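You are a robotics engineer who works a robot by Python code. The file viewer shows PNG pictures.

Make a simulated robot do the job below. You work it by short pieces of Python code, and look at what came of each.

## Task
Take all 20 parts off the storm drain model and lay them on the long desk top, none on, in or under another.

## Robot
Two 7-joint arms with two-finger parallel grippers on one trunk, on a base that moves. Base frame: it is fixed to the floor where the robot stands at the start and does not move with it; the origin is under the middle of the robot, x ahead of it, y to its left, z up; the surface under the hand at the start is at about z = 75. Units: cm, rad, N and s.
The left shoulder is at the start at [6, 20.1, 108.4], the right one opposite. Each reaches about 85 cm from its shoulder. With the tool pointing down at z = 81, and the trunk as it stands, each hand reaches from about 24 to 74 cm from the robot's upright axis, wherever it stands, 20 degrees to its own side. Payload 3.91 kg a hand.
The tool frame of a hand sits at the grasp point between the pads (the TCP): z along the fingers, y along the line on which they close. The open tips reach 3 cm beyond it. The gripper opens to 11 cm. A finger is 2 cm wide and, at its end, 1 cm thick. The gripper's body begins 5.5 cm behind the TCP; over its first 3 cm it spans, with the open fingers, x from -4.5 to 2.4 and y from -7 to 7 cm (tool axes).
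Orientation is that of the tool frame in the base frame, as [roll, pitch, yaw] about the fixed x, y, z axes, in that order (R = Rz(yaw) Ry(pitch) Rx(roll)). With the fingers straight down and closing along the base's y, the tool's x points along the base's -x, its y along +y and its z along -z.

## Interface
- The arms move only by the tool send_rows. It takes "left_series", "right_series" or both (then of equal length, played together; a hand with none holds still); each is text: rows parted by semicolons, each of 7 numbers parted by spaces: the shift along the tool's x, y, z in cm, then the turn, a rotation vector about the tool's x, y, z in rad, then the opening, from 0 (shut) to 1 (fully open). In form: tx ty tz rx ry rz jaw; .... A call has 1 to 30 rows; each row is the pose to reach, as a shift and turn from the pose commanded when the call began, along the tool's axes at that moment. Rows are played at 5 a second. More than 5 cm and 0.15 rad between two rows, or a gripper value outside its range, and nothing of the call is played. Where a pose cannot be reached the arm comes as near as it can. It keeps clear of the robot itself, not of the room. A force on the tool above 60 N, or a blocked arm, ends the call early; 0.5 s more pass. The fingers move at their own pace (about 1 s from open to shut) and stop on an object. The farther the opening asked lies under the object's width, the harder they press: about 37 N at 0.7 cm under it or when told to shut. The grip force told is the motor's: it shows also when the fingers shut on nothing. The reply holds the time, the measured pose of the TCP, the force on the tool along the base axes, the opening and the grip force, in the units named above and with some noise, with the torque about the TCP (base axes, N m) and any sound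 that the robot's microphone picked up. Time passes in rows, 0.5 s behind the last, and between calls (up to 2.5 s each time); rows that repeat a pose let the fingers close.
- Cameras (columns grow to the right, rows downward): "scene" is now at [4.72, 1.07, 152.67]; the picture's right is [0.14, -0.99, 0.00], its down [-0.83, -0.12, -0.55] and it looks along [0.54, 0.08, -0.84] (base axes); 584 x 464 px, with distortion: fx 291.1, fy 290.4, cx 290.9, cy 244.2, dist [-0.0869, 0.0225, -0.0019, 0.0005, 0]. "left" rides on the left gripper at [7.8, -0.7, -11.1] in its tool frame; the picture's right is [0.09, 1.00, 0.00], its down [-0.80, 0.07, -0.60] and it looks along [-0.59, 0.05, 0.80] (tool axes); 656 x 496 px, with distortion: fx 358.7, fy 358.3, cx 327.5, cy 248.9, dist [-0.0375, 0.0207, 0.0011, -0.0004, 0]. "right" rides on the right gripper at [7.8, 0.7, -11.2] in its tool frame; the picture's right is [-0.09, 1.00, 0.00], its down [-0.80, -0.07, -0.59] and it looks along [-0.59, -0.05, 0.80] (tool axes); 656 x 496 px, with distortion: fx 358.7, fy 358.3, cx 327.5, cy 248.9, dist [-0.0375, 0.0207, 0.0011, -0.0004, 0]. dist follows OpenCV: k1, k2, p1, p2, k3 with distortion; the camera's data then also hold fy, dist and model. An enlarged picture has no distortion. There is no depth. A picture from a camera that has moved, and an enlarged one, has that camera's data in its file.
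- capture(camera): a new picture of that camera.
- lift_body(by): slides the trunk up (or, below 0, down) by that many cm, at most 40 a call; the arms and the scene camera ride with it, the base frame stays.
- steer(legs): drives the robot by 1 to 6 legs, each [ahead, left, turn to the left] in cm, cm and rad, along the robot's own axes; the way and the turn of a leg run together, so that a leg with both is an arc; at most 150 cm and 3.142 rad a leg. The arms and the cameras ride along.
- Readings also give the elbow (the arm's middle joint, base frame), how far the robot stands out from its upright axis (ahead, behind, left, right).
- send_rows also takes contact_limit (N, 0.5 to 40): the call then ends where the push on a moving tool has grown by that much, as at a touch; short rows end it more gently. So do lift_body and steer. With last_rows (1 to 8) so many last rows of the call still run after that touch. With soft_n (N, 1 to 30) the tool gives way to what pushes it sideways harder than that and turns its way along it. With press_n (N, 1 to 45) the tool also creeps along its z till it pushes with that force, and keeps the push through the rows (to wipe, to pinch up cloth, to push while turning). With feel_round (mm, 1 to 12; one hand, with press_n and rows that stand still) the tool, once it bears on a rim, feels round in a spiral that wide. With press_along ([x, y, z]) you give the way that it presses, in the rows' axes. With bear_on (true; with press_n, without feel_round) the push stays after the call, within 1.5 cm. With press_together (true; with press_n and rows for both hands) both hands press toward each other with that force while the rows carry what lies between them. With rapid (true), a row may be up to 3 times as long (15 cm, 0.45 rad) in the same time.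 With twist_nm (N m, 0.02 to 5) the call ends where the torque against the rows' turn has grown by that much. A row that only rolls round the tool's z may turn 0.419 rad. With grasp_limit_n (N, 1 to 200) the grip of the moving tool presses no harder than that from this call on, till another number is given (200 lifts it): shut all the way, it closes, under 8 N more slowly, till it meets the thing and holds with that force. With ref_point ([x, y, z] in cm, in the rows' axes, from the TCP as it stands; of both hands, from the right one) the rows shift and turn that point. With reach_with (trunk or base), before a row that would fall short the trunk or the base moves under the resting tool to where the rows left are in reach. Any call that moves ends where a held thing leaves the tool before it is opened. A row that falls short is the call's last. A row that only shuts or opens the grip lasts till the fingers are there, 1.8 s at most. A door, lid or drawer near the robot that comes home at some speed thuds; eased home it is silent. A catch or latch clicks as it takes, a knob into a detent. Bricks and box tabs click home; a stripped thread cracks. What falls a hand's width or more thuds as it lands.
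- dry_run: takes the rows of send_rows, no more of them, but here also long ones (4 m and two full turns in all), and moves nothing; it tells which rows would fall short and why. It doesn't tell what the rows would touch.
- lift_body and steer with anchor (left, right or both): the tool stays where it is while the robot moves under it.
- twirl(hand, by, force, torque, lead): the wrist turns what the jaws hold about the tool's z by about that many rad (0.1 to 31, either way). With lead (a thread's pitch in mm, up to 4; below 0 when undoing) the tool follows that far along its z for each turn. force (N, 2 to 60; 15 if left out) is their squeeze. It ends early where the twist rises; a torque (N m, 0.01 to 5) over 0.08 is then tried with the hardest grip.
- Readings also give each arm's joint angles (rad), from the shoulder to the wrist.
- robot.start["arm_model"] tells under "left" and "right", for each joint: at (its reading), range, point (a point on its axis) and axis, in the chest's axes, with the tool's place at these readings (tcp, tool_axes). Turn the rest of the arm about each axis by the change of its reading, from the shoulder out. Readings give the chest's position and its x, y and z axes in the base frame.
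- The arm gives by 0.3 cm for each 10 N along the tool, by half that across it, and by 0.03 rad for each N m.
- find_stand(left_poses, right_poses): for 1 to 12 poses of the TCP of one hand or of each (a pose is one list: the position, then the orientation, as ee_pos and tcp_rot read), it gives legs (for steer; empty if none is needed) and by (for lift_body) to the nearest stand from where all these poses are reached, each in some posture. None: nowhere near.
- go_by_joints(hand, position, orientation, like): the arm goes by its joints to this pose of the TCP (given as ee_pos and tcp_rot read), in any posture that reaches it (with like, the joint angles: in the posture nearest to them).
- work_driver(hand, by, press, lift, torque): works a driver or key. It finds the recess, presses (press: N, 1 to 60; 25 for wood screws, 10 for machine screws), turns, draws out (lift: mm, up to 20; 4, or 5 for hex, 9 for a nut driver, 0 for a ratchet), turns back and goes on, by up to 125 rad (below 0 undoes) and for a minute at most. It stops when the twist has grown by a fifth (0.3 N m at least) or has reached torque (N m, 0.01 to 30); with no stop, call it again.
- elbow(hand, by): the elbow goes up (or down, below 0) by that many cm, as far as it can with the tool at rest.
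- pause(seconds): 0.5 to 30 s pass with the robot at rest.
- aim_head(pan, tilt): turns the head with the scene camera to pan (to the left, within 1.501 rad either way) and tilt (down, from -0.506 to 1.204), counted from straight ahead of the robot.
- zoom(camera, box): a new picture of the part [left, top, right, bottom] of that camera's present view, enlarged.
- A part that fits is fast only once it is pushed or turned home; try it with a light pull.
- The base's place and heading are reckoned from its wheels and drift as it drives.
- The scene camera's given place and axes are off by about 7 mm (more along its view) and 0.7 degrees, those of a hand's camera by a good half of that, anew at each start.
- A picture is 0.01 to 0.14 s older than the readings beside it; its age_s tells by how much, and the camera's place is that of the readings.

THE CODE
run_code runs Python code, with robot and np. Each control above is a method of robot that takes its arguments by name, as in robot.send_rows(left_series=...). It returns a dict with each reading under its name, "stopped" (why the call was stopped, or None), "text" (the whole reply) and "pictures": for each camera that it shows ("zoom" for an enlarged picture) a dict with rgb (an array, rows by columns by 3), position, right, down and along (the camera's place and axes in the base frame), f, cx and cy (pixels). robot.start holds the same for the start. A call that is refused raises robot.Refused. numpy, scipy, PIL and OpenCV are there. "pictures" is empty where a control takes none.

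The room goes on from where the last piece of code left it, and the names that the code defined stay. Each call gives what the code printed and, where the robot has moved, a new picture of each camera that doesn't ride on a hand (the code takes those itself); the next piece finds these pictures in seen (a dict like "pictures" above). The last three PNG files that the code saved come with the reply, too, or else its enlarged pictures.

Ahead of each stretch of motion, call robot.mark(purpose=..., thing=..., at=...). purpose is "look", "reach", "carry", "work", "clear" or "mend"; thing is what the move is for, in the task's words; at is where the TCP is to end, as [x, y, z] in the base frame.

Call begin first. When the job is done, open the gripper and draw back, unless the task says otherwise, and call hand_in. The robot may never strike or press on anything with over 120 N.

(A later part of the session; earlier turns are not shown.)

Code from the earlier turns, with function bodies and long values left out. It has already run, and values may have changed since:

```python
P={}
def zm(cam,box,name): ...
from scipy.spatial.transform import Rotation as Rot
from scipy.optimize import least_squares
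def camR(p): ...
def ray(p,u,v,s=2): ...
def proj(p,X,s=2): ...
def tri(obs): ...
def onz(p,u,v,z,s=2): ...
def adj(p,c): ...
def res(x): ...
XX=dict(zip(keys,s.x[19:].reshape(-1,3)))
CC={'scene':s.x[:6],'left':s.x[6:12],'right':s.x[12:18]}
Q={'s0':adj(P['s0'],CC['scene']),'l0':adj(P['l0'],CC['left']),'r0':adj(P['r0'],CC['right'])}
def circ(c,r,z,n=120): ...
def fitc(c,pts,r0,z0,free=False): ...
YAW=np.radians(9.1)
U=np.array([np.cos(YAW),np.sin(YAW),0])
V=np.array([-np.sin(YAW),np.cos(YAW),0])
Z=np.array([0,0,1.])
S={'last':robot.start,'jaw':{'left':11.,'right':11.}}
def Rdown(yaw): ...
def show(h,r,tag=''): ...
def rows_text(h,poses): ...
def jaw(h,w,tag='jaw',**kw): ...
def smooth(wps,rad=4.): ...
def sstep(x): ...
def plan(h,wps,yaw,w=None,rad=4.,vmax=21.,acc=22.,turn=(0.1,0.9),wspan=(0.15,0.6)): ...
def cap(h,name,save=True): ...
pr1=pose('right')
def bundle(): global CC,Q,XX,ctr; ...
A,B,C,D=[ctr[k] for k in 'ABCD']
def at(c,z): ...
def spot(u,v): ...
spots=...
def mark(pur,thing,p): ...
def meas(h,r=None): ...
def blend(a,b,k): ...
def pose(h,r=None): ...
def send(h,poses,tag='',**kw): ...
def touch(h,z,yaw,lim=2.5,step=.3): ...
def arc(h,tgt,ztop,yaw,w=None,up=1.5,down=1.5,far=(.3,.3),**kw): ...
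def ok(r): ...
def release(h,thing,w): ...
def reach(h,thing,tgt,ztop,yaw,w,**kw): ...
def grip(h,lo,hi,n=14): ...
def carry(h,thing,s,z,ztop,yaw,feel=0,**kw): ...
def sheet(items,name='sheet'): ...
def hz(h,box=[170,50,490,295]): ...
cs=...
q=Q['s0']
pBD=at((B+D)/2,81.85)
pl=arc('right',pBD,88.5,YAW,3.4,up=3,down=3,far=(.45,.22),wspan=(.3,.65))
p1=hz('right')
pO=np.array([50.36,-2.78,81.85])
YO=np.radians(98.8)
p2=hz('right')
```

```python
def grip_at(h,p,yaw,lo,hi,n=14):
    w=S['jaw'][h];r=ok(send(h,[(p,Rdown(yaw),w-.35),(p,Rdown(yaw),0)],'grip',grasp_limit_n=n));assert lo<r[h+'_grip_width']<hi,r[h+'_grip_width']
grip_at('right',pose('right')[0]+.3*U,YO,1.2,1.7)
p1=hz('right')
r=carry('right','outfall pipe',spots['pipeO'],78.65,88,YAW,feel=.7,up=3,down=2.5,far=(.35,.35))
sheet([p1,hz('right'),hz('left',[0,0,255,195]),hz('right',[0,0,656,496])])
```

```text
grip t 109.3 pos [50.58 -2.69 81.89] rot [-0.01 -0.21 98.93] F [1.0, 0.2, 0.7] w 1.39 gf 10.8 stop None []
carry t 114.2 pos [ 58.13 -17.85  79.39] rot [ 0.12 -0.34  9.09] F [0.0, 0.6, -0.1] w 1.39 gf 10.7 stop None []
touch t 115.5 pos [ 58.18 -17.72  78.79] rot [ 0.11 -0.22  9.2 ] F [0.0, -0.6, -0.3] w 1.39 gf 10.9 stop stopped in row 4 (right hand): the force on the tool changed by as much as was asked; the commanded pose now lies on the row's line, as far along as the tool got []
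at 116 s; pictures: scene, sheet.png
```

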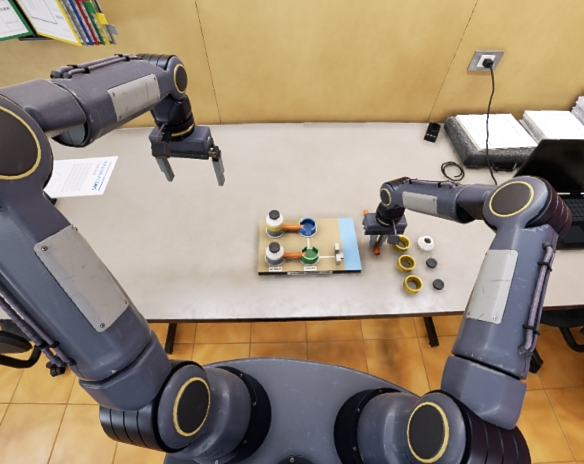

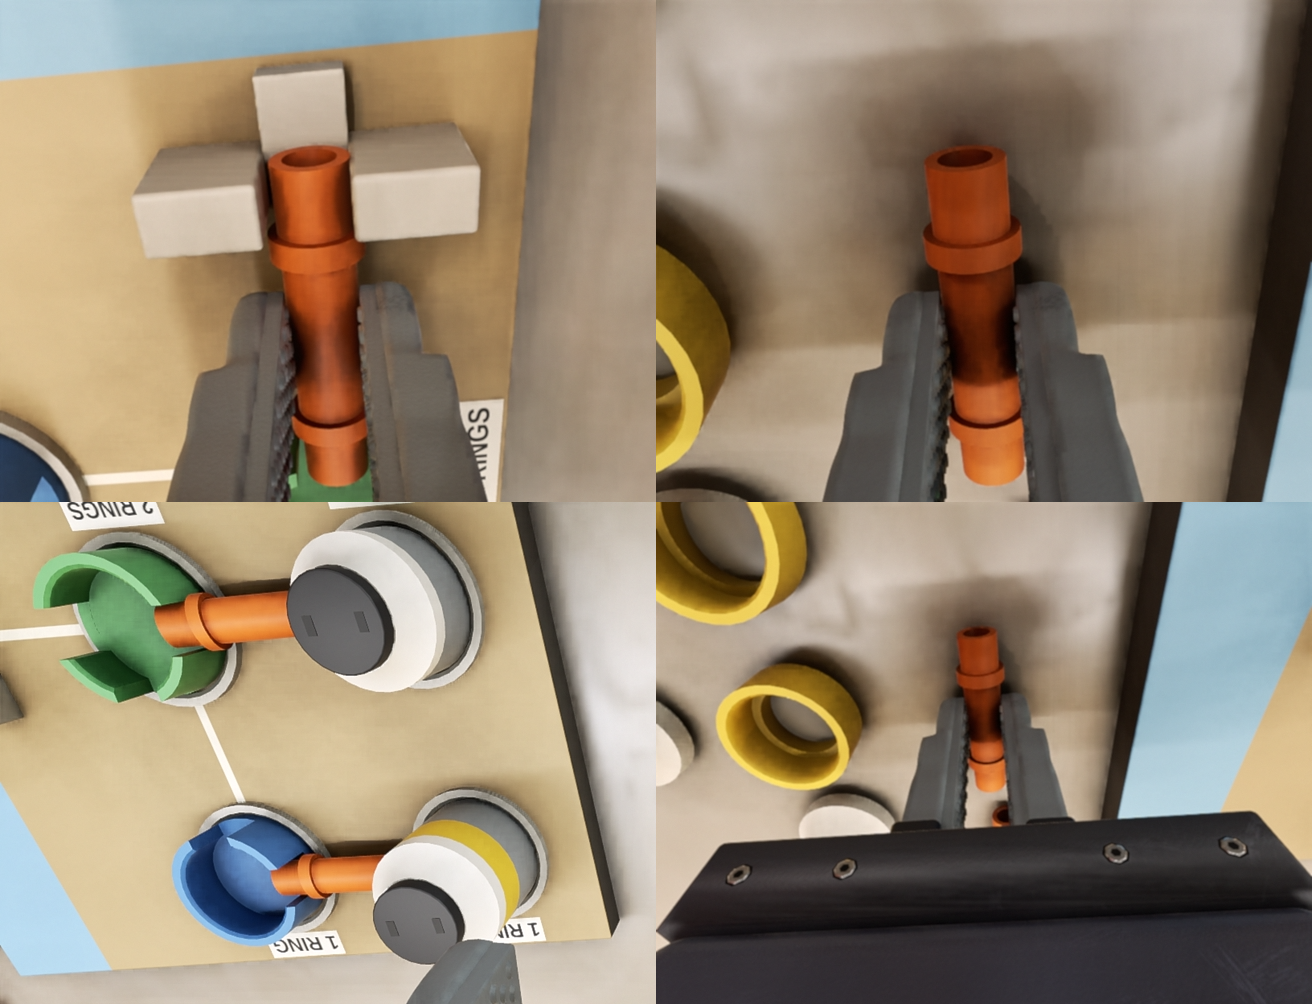

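```python
def send2(pL,pR,tag=''):
    n=max(len(pL),len(pR));pL=pL+[pL[-1]]*(n-len(pL));pR=pR+[pR[-1]]*(n-len(pR))
    a=dict(left_series=rows_text('left',pL),right_series=rows_text('right',pR))
    d=robot.dry_run(**a)['text'];assert 'every row is in reach' in d,d
    r=robot.send_rows(**a);S['last']=r
    for h,p in(('left',pL),('right',pR)):
        S['jaw'][h]=p[-1][2];S['cmd'][h]=blend(p[-1][:2],meas(h,r),1 if r['stopped'] else .4);show(h,r,tag+' '+h)
    return r
release('right','outfall pipe',3.4)
p1=hz('right')
YB=YAW+np.pi/4
p,_=pose('right')
pR=plan('right',[at(p,87),np.array([56,-17.5,91])],YB,6.6,turn=(.35,1),wspan=(.4,.9),acc=14)
tg=at(C,91.5)
pL=plan('left',[tg+Z*7,tg],YAW,4.8,rad=[(8,5)])
mark('reach','lid of the far left manhole',at(C,88.3))
ok(send2(pL,pR))
cap('left','l3')
zm('left',[120,40,460,300],'l3z')
zm('scene',[245,185,345,270],'s4')
```

```text
open t 116.3 pos [ 58.17 -17.73  78.82] rot [-0.01 -0.17  9.14] F [0.9, -0.1, 0.2] w 3.41 gf 0.1 stop None []
 left t 119.5 pos [57.81 13.56 91.56] rot [0.14 0.13 8.8 ] F [-0.1, 0.5, -0.3] w 4.82 gf 0.1 stop None []
 right t 119.5 pos [ 55.96 -17.64  90.88] rot [ 0.03  0.02 53.95] F [0.7, 0.0, -0.6] w 6.64 gf 0.1 stop None []
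l3z {'position': array([ 50.35,  11.53, 102.61]), 'right': array([-0.24,  0.97,  0.  ]), 'down': array([0.78, 0.19, 0.59]), 'along': array([ 0.58,  0.14, -0.8 ]), 'f': 680.3, 'cx': 400.3, 'cy': 403.9, 'age_s': 0.111} (502, 656, 3)
s4 {'position': array([  4.84,   1.  , 152.55]), 'right': array([ 0.14, -0.99, -0.  ]), 'down': array([-0.83, -0.12, -0.55]), 'along': array([ 0.54,  0.08, -0.84]), 'f': 1571.3, 'cx': 269.7, 'cy': 321.9, 'age_s': 0.127} (462, 584, 3)
at 120 s; pictures: scene, l3.png, l3z.png, s4.png
```

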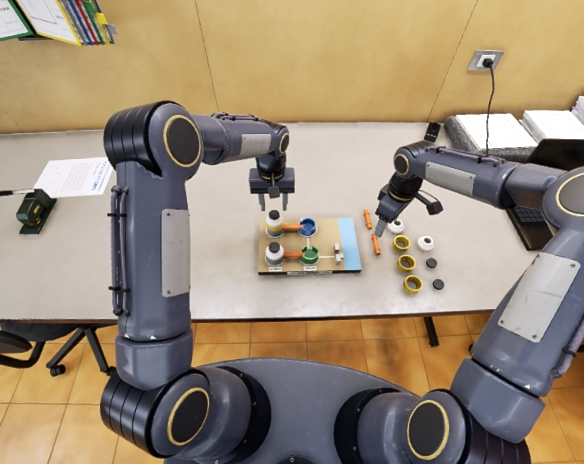

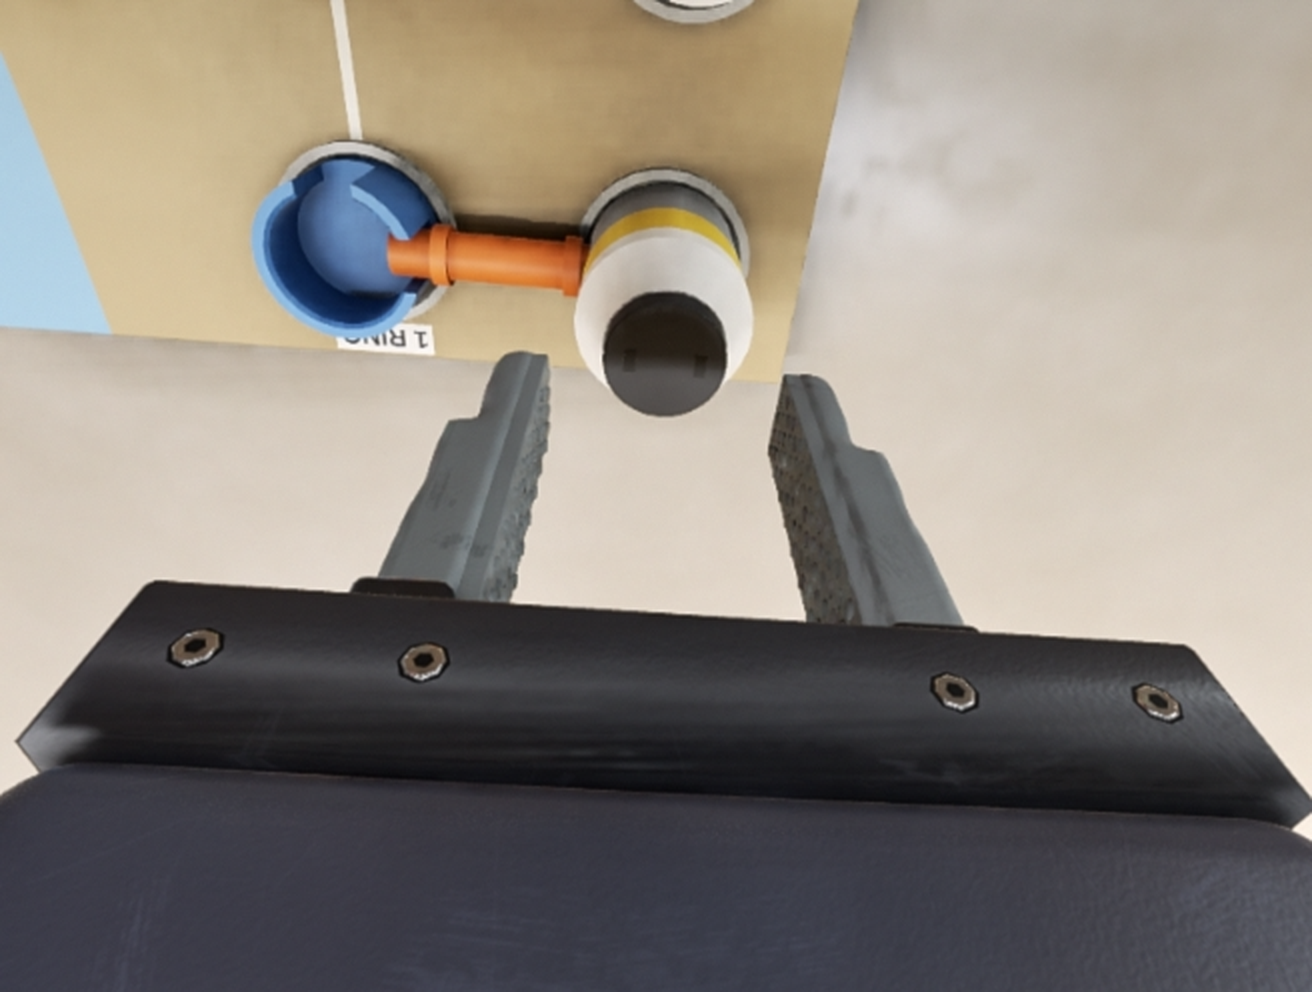

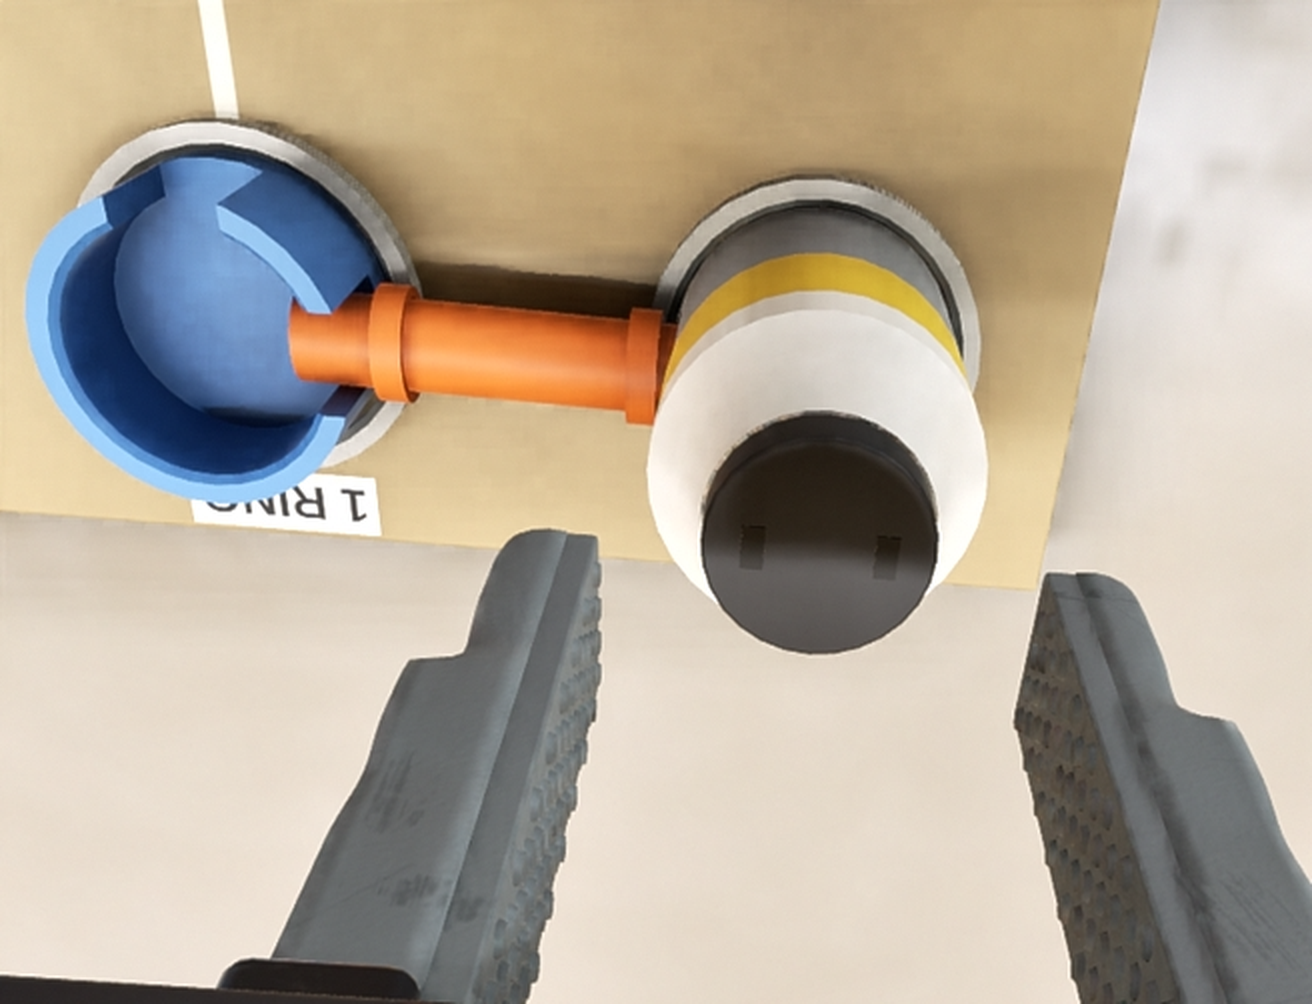

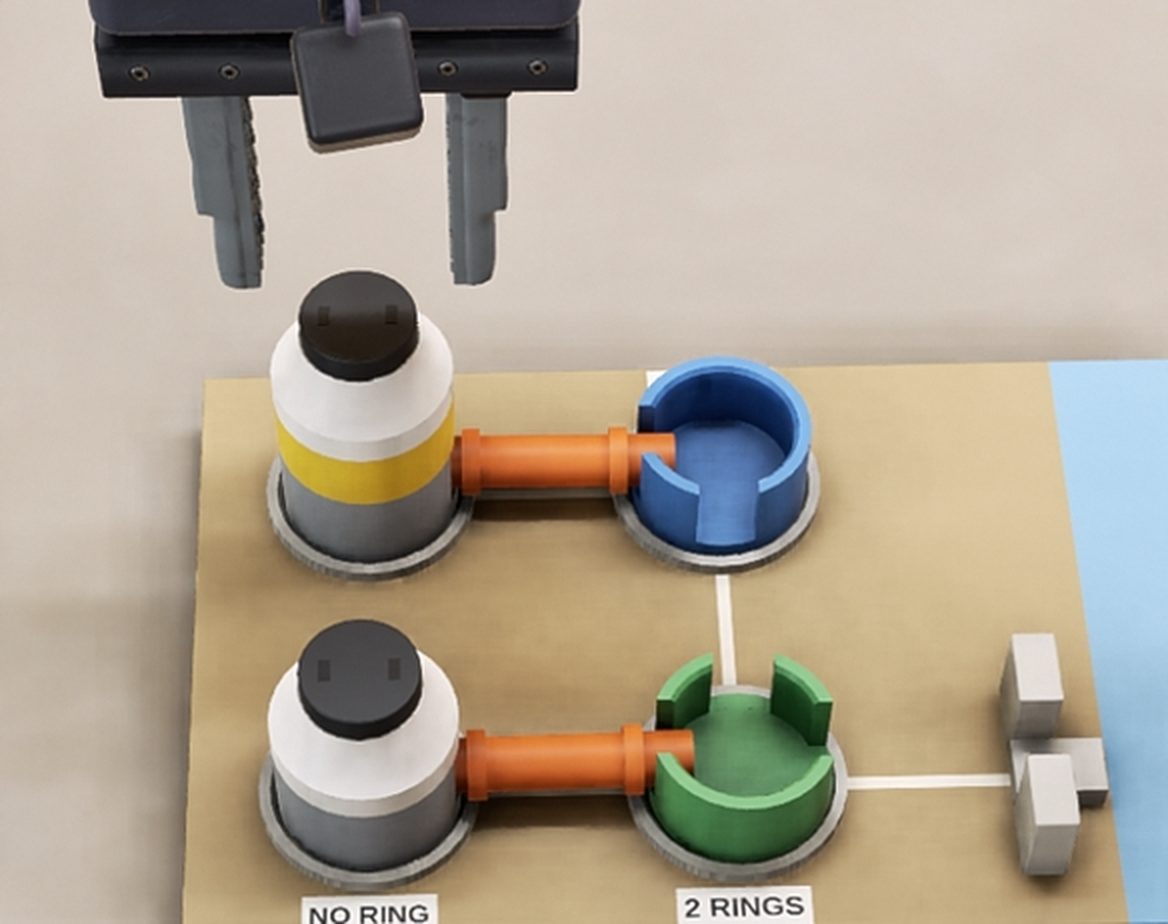

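```python
def pnp(p,c0,pts,sg):
    def f(c):
        q=adj(p,c);return np.concatenate([(c-c0)/sg]+[(proj(q,X)[0]-uv)/1.5 for X,uv in pts])
    s=least_squares(f,c0);print('cost',s.cost,s.x*[1,1,1,57,57,57]);return adj(p,s.x)
ql=pnp(P['l3z'],CC['left'],[(XX['C1'],(887,557)),(XX['C2'],(752,547)),(XX['bFL'],(1038,590)),(cs['CDd'],(394,343)),(cs['CDc'],(644,366))],np.r_[.3,.3,.4,[.005]*3])
qs=pnp(P['s4'],CC['scene'],[(XX['C1'],(324,316)),(XX['C2'],(392,314)),(XX['A1'],(323,670)),(XX['A2'],(394,668)),(XX['bFL'],(205,379)),(XX['bwF'],(1049,361)),(XX['bm1'],(676,889)),(XX['bm2'],(811,885))],np.r_[.3,.3,.4,[.003]*3])
t1=tri([(ql,(1046,574)),(qs,(262,288))]);t2=tri([(ql,(596,536)),(qs,(455,284))]);print(t1,t2)
p,R=meas('left');print('left tip mid in tool',R.inv().apply((t1[0]+t2[0])/2-p),pose('left')[0])
t1=tri([(Q['r1z'],(653,488)),(Q['s1'],(497,444))]);t2=tri([(Q['r1z'],(174,526)),(Q['s1'],(718,438))])
print('right tip mid in tool',pr1[1].inv().apply((t1[0]+t2[0])/2-pr1[0]))
```

```text
cost 9.422955384866054 [-0.13  0.05 -0.09 -0.29 -0.06 -0.2 ]
cost 1.310804023101032 [-0.52 -0.3   1.27  0.13 -0.18 -0.35]
(array([56.34, 15.7 , 88.9 ]), [np.float64(0.04231511021605729), np.float64(0.04231511021606457)]) (array([57.12, 10.77, 88.85]), [np.float64(0.022061012600368864), np.float64(0.02206101260037392)])
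left tip mid in tool [ 1.11 -0.16  2.69] [57.91 13.57 91.52]
right tip mid in tool [1.03 0.   2.59]
at 120 s; pictures: none, as the robot has not moved
```

```python
OL=.08*U+.1*V+.04*Z
spots.update({'lidC':spot(8.5,28.5),'lidA':spot(-9,20.5),'coneC':spot(12,20.5),'ringC':spot(5,20.5),'coneA':spot(-2,20.5),'pipeCD':spot(15.5,11.5),'pipeAB':spot(9.5,11.5),'baseC':spot(0.5,11.5),'baseA':spot(-8,11.5)})
ok(send('left',plan('left',[at(C,88.3)+OL],YAW,acc=12)))
grip('left',2.85,3.2)
p1=hz('left')
r=carry('left','lid of the far left manhole',spots['lidC'],79.2,92.3,YAW,feel=.8,far=(.3,.5))
sheet([p1,hz('left'),hz('scene',[245,190,345,280]),hz('scene',[340,195,460,300])])
```

```text
t 121.0 pos [57.93 13.7  88.39] rot [0.14 0.13 9.32] F [0.1, -1.0, 0.2] w 4.82 gf 0.0 stop None []
grip t 123.5 pos [58.03 13.68 88.38] rot [-0.04  0.11  9.37] F [0.6, 0.6, -0.7] w 3.03 gf 11.2 stop None []
carry t 127.2 pos [52.05 41.49 79.91] rot [-0.03 -0.    9.32] F [-0.6, 1.1, -0.6] w 3.03 gf 11.6 stop None []
touch t 128.6 pos [51.89 41.5  79.19] rot [-0.03 -0.    9.32] F [0.7, 0.6, 0.5] w 3.03 gf 11.2 stop stopped in row 4 (left hand): the force on the tool changed by as much as was asked; the commanded pose now lies on the row's line, as far along as the tool got []
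at 129 s; pictures: scene, sheet.png
```

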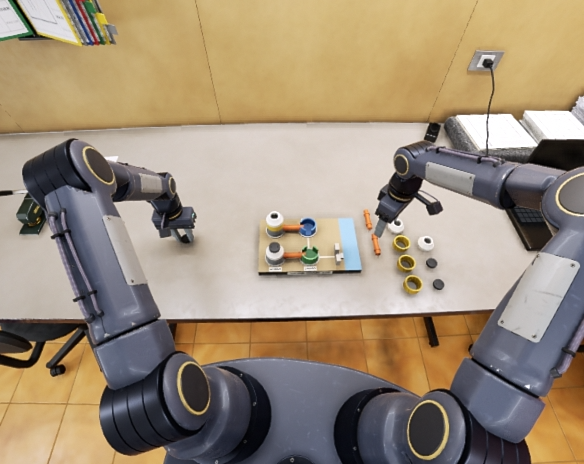

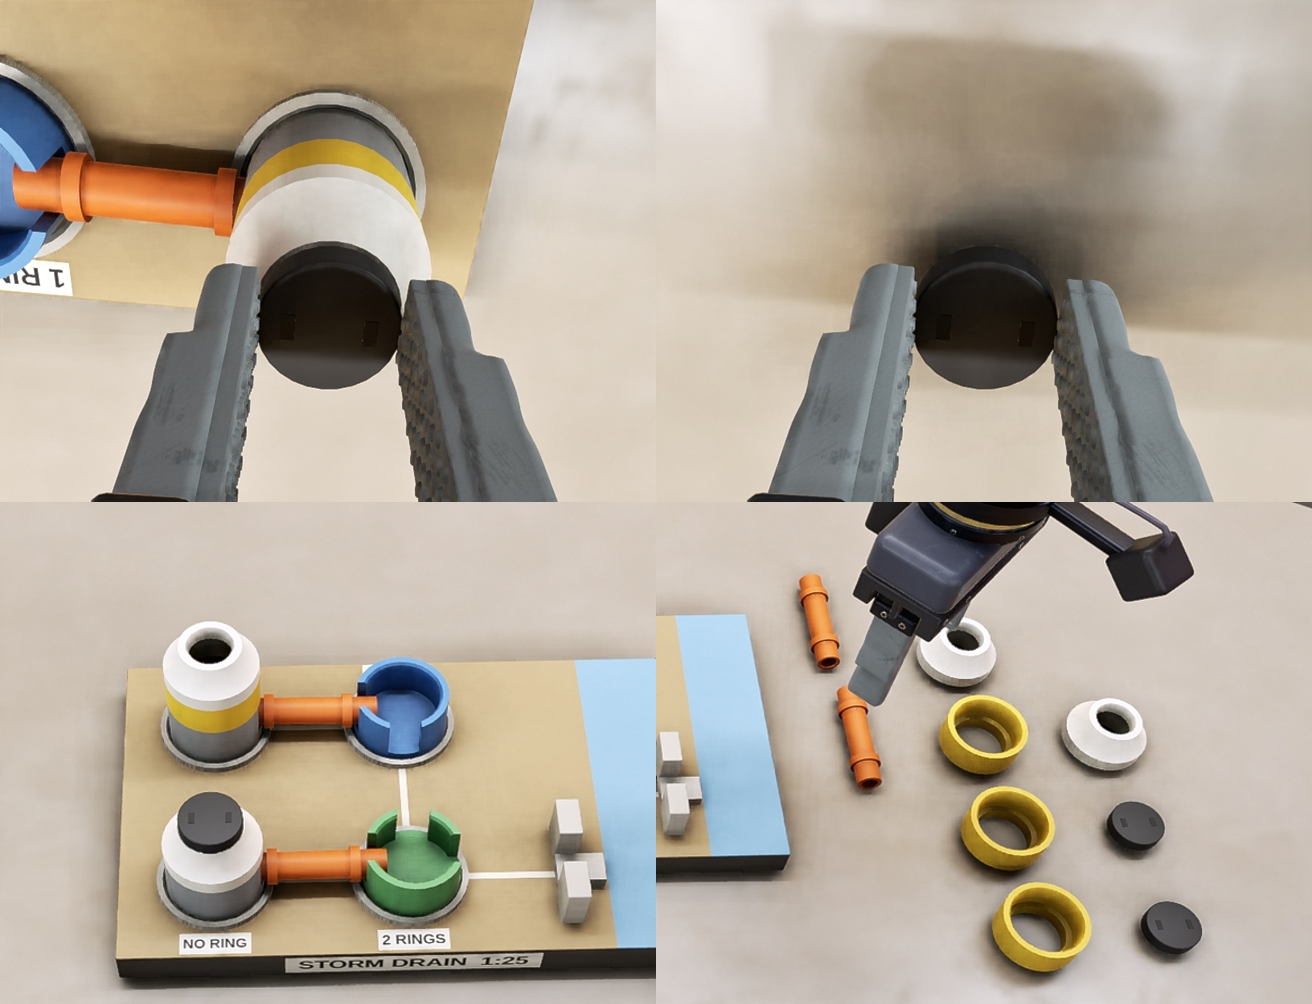

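```python
release('left','lid of the far left manhole',4.8)
reach('left','cone of the far left manhole',at(C,85.82)+OL,92.,YAW,6.6,down=3,up=2,far=(.45,.25))
grip('left',4.7,5.1)
p1=hz('left')
carry('left','cone of the far left manhole',spots['coneC'],79.03,90,YAW,down=2.5,far=(.3,.45))
release('left','cone of the far left manhole',6.6)
p2=hz('left',[100,0,556,345])
reach('left','lid of the no-ring manhole',at(A,86.3)+OL,91.,YAW,4.8,down=2,up=3,far=(.45,.25))
grip('left',2.85,3.2)
sheet([p1,p2,hz('left'),hz('scene',[170,180,330,300])])
```

```text
open t 129.3 pos [52.05 41.38 79.25] rot [-0.04  0.11  9.32] F [-0.1, -0.2, 0.4] w 4.83 gf 0.0 stop None []
reach t 132.9 pos [58.05 13.64 85.97] rot [0.03 0.   9.26] F [-0.9, 0.7, 0.1] w 6.58 gf 0.1 stop None []
grip t 135.2 pos [58.16 13.55 86.04] rot [-0.14 -0.13  9.09] F [-0.3, 0.8, 2.0] w 4.94 gf 11.3 stop None []
carry t 138.7 pos [56.9  34.09 79.05] rot [0.03 0.   9.09] F [-0.1, -0.7, 2.4] w 4.91 gf 10.9 stop None []
open t 139.5 pos [56.75 34.17 78.99] rot [-0.27  0.04  9.09] F [0.0, -0.8, 0.5] w 6.64 gf 0.1 stop None []
reach t 143.4 pos [48.14 12.36 86.51] rot [0.15 0.01 9.2 ] F [-0.4, -0.3, 0.3] w 4.82 gf 0.2 stop None []
grip t 145.5 pos [48.14 12.38 86.51] rot [-0.21 -0.02  9.09] F [-0.7, 0.8, 2.8] w 3.03 gf 10.6 stop None []
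at 146 s; pictures: scene, sheet.png
```

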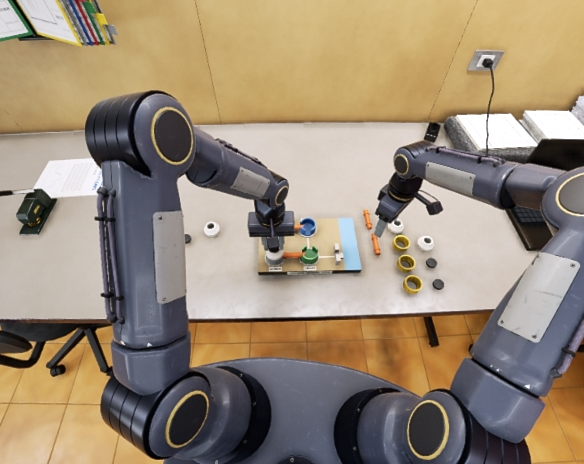

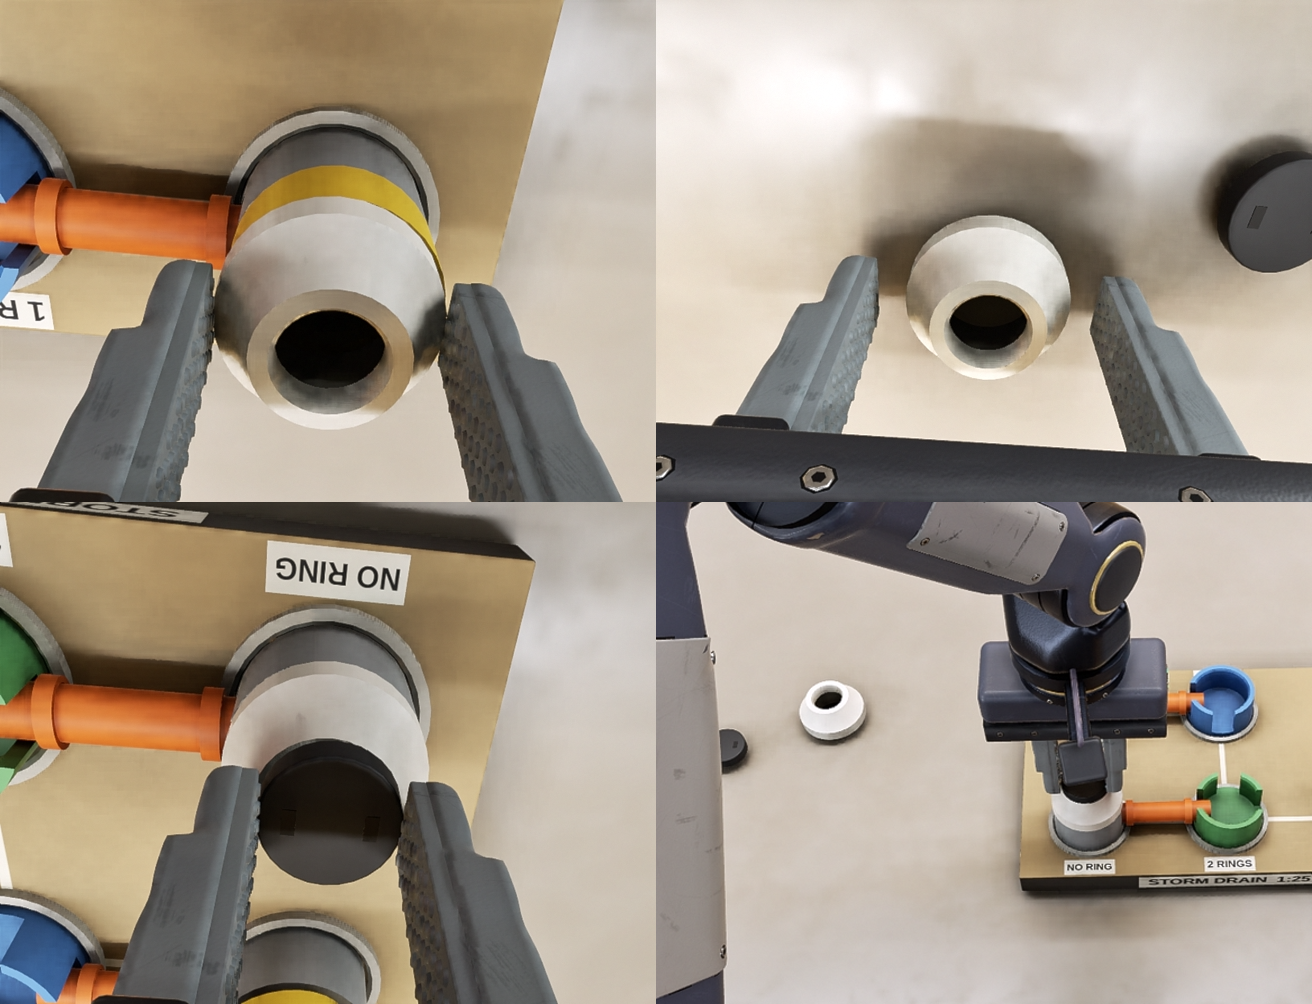

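```python
carry('left','lid of the no-ring manhole',spots['lidA'],79.27,90.3,YAW,down=2,far=(.3,.5))
release('left','lid of the no-ring manhole',4.8)
p1=hz('left',[100,0,556,345])
OL=.05*U+.02*V
reach('left','cone of the no-ring manhole',at(A,83.82)+OL,90.,YAW,6.6,down=3,up=2,far=(.45,.25))
grip('left',4.7,5.1)
p2=hz('left')
carry('left','cone of the no-ring manhole',spots['coneA'],79.03,88,YAW,down=2.5,far=(.3,.45))
release('left','cone of the no-ring manhole',6.6)
reach('left','ring of the far left manhole',at(C,84.35)+OL,89.8,YAW,6.6,down=2.5,up=3,far=(.4,.25))
grip('left',4.7,5.1)
sheet([p1,p2,hz('left'),hz('scene',[170,190,330,310])])
```

```text
carry t 148.7 pos [36.23 30.81 79.22] rot [0.14 0.13 8.97] F [0.6, -0.5, 1.2] w 3.03 gf 11.0 stop None []
open t 149.5 pos [36.1  30.75 79.11] rot [-0.1   0.11  9.03] F [-0.5, -0.1, 0.4] w 4.82 gf 0.0 stop None []
reach t 152.4 pos [48.   12.03 83.86] rot [ 0.1  -0.05  9.14] F [0.2, -0.2, 0.0] w 6.61 gf 0.0 stop None []
grip t 154.5 pos [47.97 12.07 83.88] rot [-0.07 -0.29  8.97] F [0.1, -0.3, 2.0] w 4.91 gf 11.2 stop None []
carry t 157.4 pos [42.72 31.9  78.97] rot [ 0.05 -0.17  8.97] F [-0.3, 0.5, 1.1] w 4.91 gf 11.5 stop None []
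open t 158.2 pos [42.82 31.99 78.85] rot [-0.54 -0.1   8.97] F [-0.2, 0.2, -0.6] w 6.62 gf 0.0 stop None []
reach t 161.4 pos [57.98 13.68 84.41] rot [-0.44  0.02  8.97] F [-0.3, -0.3, -0.5] w 6.62 gf 0.0 stop None []
grip t 163.3 pos [58.02 13.63 84.43] rot [-0.24 -0.25  8.97] F [0.6, -0.9, 0.7] w 5.21 gf 11.3 stop None []
Traceback (most recent call last):
  File "code26", line 11, in <module>
    grip('left',4.7,5.1)
    ~~~~^^^^^^^^^^^^^^^^
  File "code11", line 15, in grip
    assert lo<r[h+'_grip_width']<hi,r[h+'_grip_width']
           ^^^^^^^^^^^^^^^^^^^^^^^^
AssertionError: 5.21
at 163 s; pictures: scene, 175_zoom.png, 179_zoom.png
```

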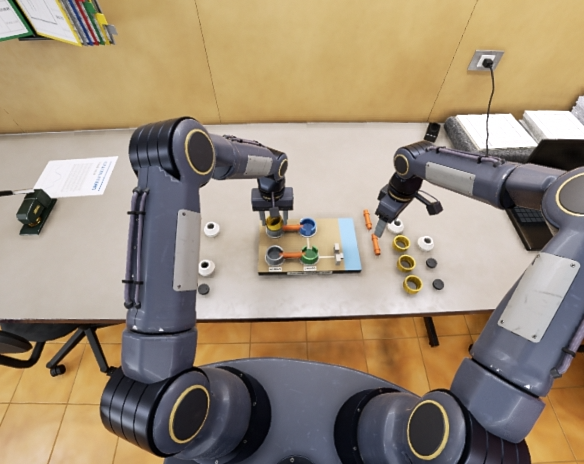

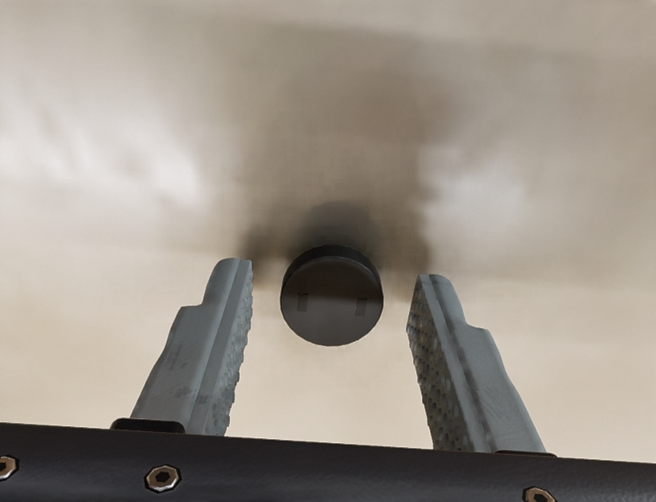

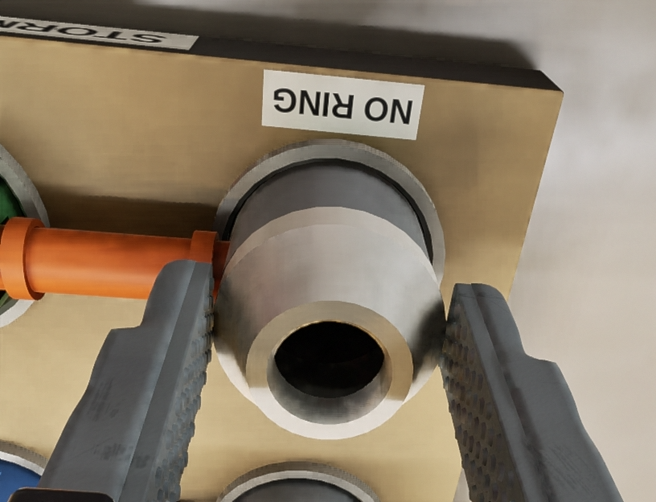

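```python
zm('left',[200,80,460,280],'l4z')
zm('scene',[252,200,302,245],'s5')
```

```text
l4z {'position': array([50.49, 11.75, 95.4 ]), 'right': array([-0.24,  0.97, -0.  ]), 'down': array([0.78, 0.2 , 0.6 ]), 'along': array([ 0.58,  0.14, -0.8 ]), 'f': 888.0, 'cx': 321.3, 'cy': 424.1, 'age_s': 0.107} (502, 656, 3)
s5 {'position': array([  4.85,   0.99, 152.61]), 'right': array([ 0.14, -0.99, -0.  ]), 'down': array([-0.83, -0.12, -0.55]), 'along': array([ 0.54,  0.08, -0.84]), 'f': 2972.8, 'cx': 434.8, 'cy': 453.5, 'age_s': 0.124} (462, 584, 3)
at 163 s; pictures: l4z.png, s5.png
```

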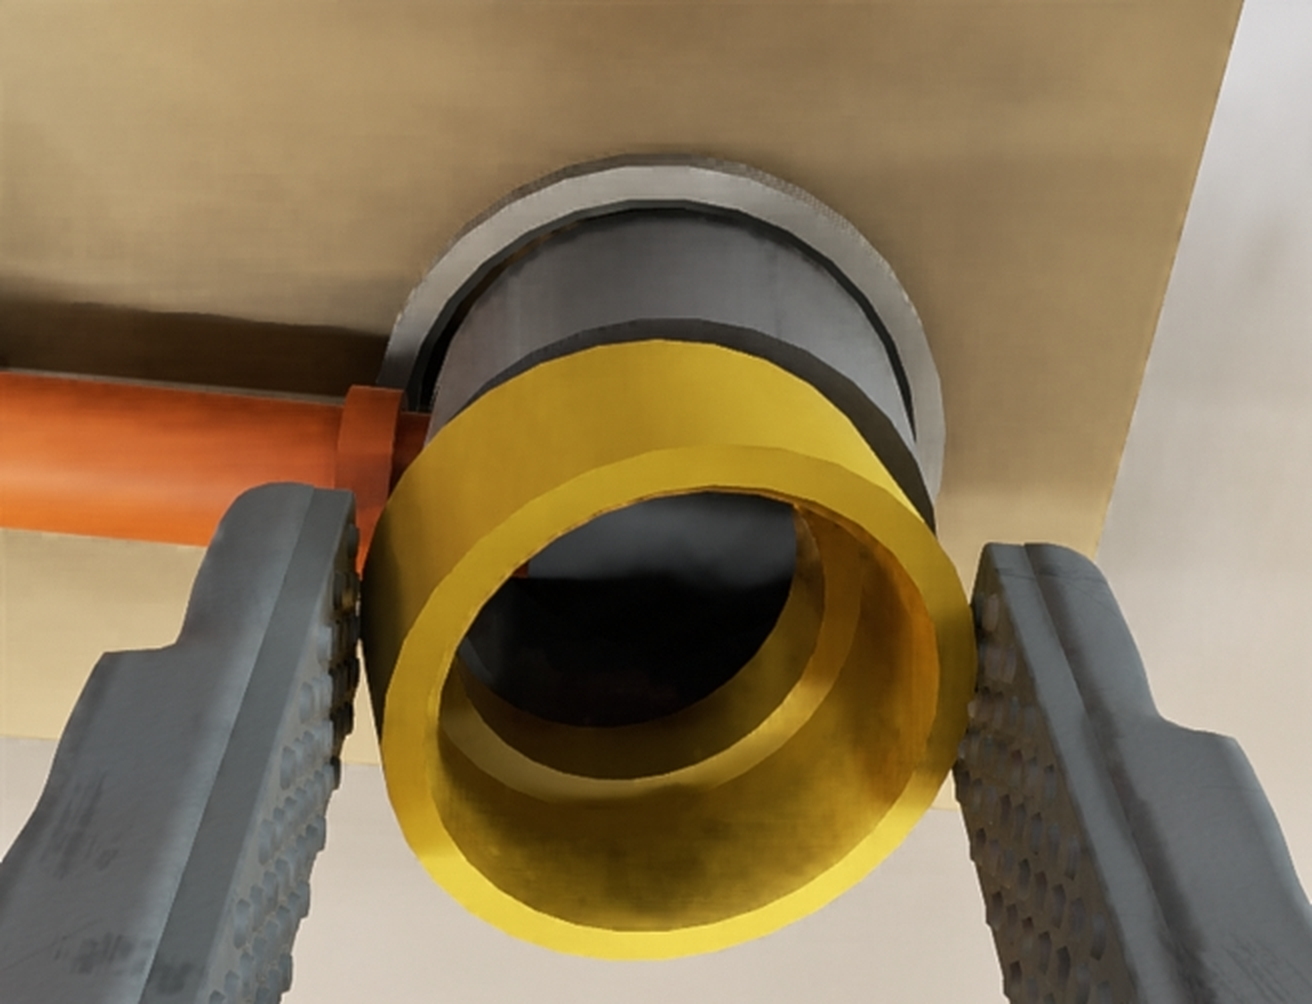

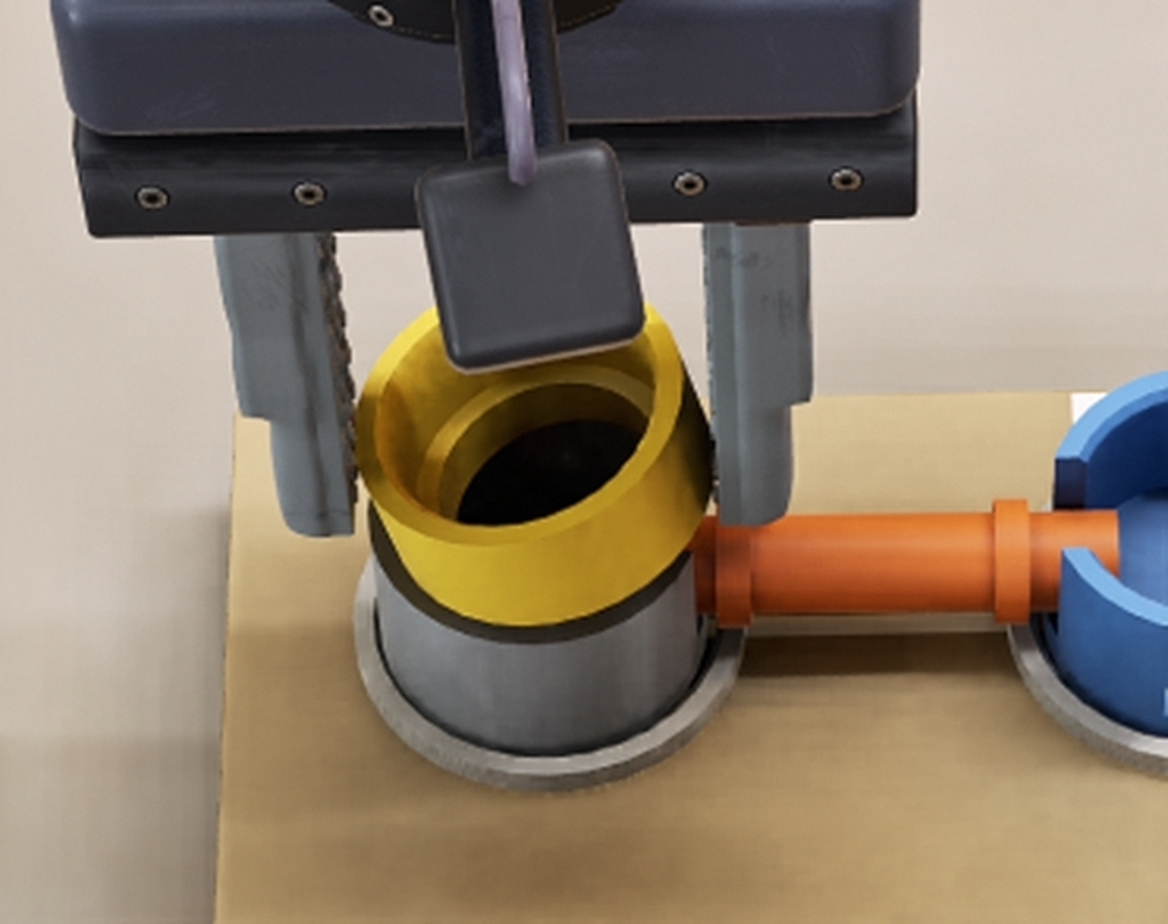

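```python
mark('mend','ring of the far left manhole',at(C,84.3))
ok(jaw('left',6.1))
zm('left',[200,80,460,280],'l4z')
zm('scene',[252,200,302,245],'s5')
```

```text
jaw t 163.8 pos [58.   13.71 84.45] rot [-0.25 -0.13  8.97] F [-1.0, 0.1, -0.8] w 6.13 gf 0.1 stop None []
l4z {'position': array([50.56, 11.9 , 95.64]), 'right': array([-0.24,  0.97, -0.01]), 'down': array([0.78, 0.2 , 0.59]), 'along': array([ 0.58,  0.14, -0.8 ]), 'f': 888.0, 'cx': 321.3, 'cy': 424.1, 'age_s': 0.122} (502, 656, 3)
s5 {'position': array([  4.85,   1.  , 152.6 ]), 'right': array([ 0.14, -0.99, -0.  ]), 'down': array([-0.83, -0.12, -0.55]), 'along': array([ 0.54,  0.08, -0.84]), 'f': 2972.8, 'cx': 434.8, 'cy': 453.5, 'age_s': 0.105} (462, 584, 3)
at 164 s; pictures: scene, l4z.png, s5.png
```

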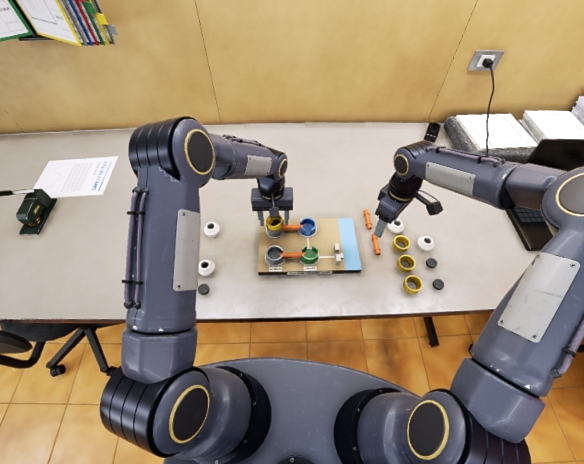

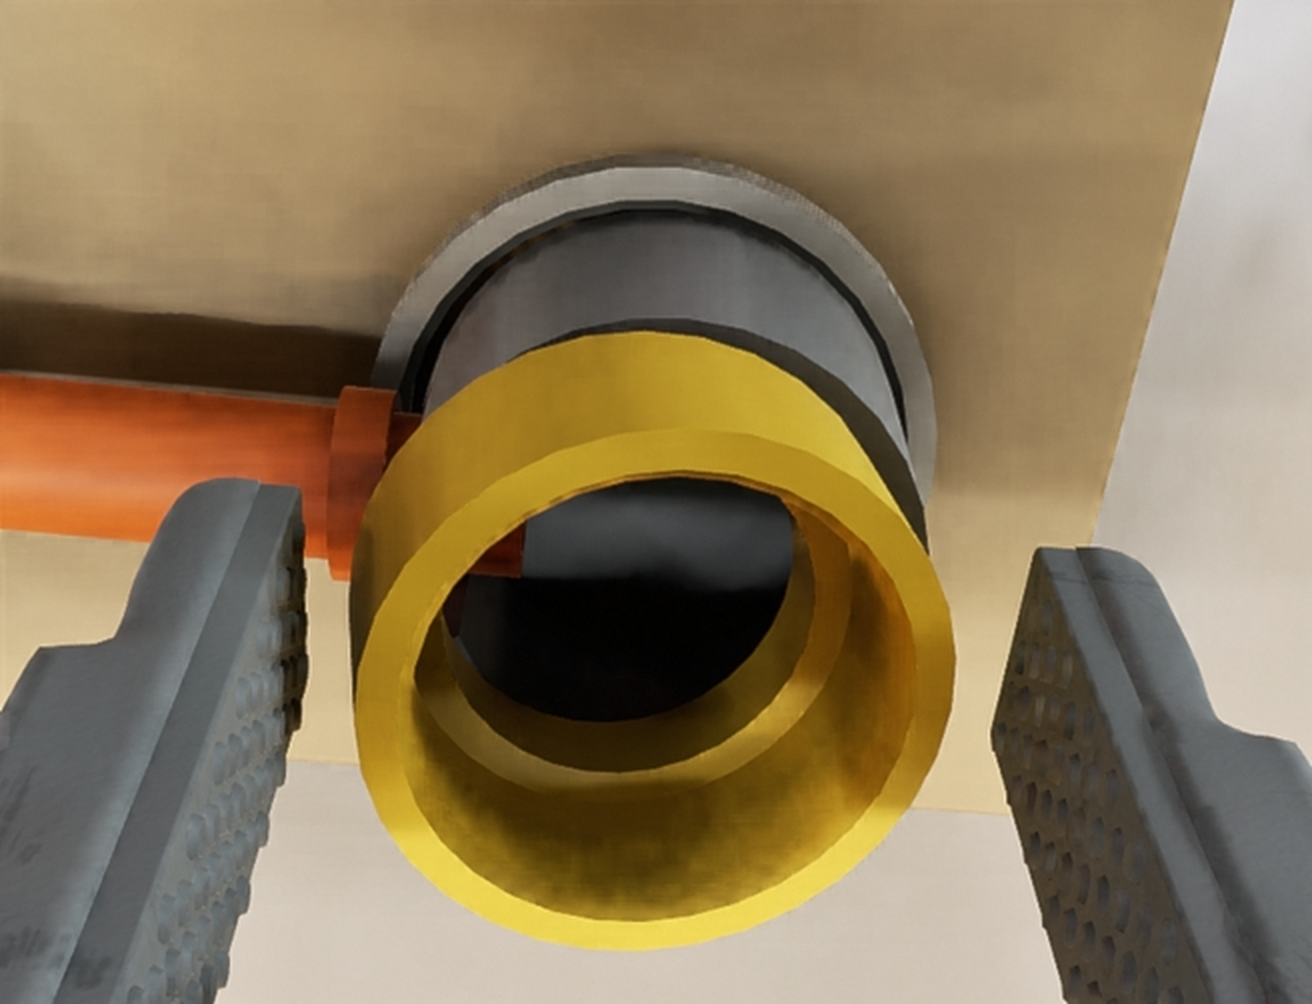

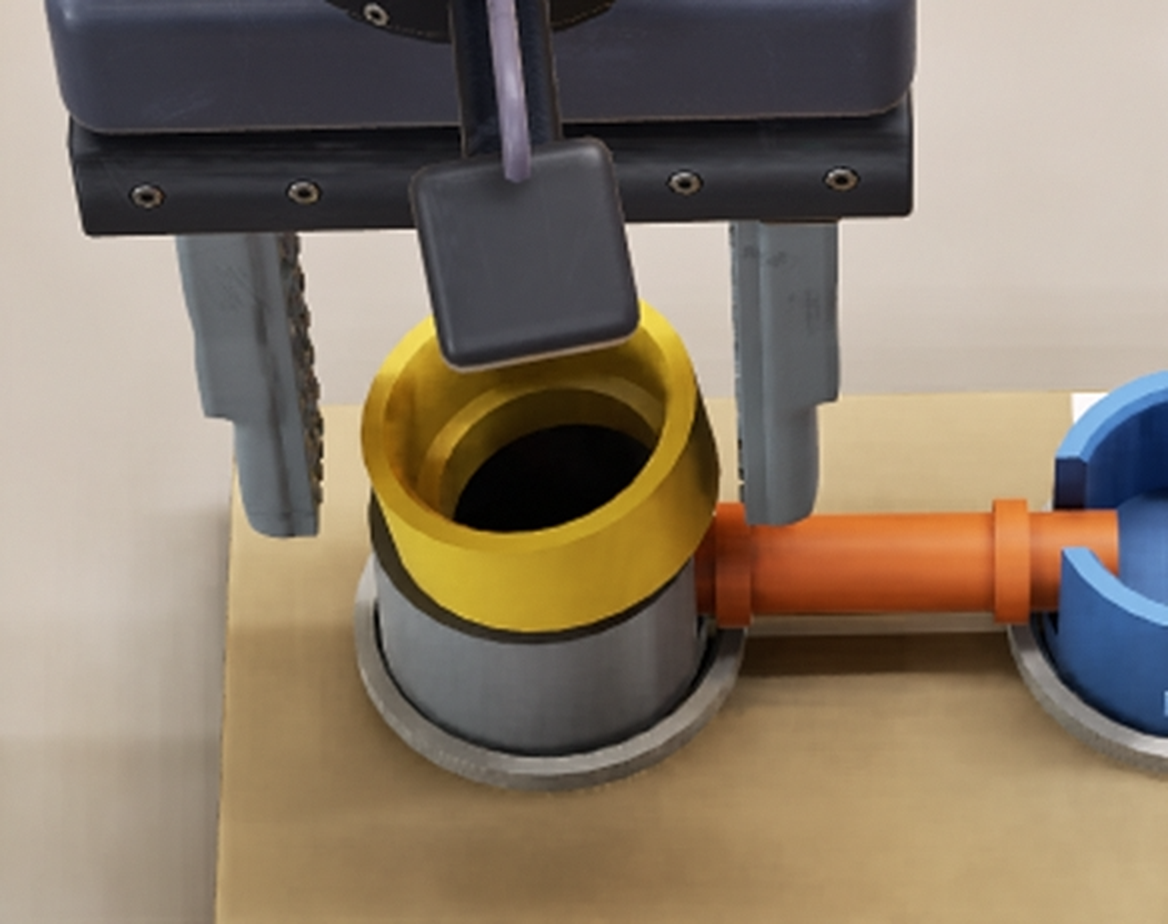

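```python
CL=np.r_[-0.13,0.05,-0.09,np.array([-0.29,-0.06,-0.2])/57]
ql=adj(P['l4z'],CL);qs=adj(P['s5'],CC['scene'])
ptsl=[(356,690),(620,949),(955,660),(700,430),(455,525),(885,510),(880,850),(425,868)]
ptss=[(361,435),(500,552),(697,400),(640,505),(400,520),(385,365)]
def fitring(sets,x0):
    def f(x):
        n=np.array([x[3],x[4],1]);n/=np.linalg.norm(n);r=[]
        for q,pts in sets:
            for uv in pts:
                o,d=ray(q,*uv);X=o+d*((x[:3]-o)@n)/(d@n);r.append(np.linalg.norm(X-x[:3])-2.48)
        return r
    s=least_squares(f,x0);return s.x,s.fun
x,fn=fitring([(ql,ptsl),(qs,ptss)],[58,13.6,83.2,0,.15]);print(x[:3],np.degrees(x[3:]),fn)
xb,fn=fitring([(ql,[(640,331),(500,362),(400,462),(351,590),(760,356),(835,420)]),(qs,[(540,632),(450,610),(640,601),(700,535),(719,470),(405,570)])],[58,13.3,81.2,0,.15]);print(xb[:3],np.degrees(xb[3:]),fn)
print(pose('left')[0])
```

```text
[58.19 13.76 83.06] [-4.27  7.69] [ 0.05 -0.01  0.04 -0.02 -0.07 -0.01  0.07  0.01  0.   -0.    0.03  0.03  0.06 -0.09]
[58.2  13.44 81.21] [-6.43  9.9 ] [-0.01  0.03 -0.03  0.03  0.   -0.02 -0.01 -0.01  0.01 -0.02  0.01  0.05]
[58.   13.64 84.37]
at 164 s; pictures: none, as the robot has not moved
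```

```python
n=np.array([-.07,.16,1]);n/=np.linalg.norm(n)
tp=np.array([58.2,13.6,82.13])+n*2.5+.08*V
rv=np.cross(Z,n);rv*=np.arcsin(np.linalg.norm(rv))/np.linalg.norm(rv)
p0,R0=pose('left')
mark('mend','ring of the far left manhole',tp)
pl=[(p0+k*(tp-p0),Rot.from_rotvec(rv*k)*Rdown(YAW),6.1) for k in (.2,.55,.85,1)]
ok(send('left',pl))
grip('left',4.7,5.3)
sheet([hz('left',[200,80,460,280]),hz('scene',[252,200,302,245])])
```

```text
t 164.9 pos [58.19 13.95 84.66] rot [-9.34 -3.05  9.05] F [-0.2, -0.5, 0.2] w 6.13 gf 0.1 stop None []
grip t 166.6 pos [58.15 13.99 84.71] rot [-9.31 -3.44  8.9 ] F [0.2, 0.8, 2.3] w 4.92 gf 11.2 stop None []
at 167 s; pictures: scene, sheet.png
```

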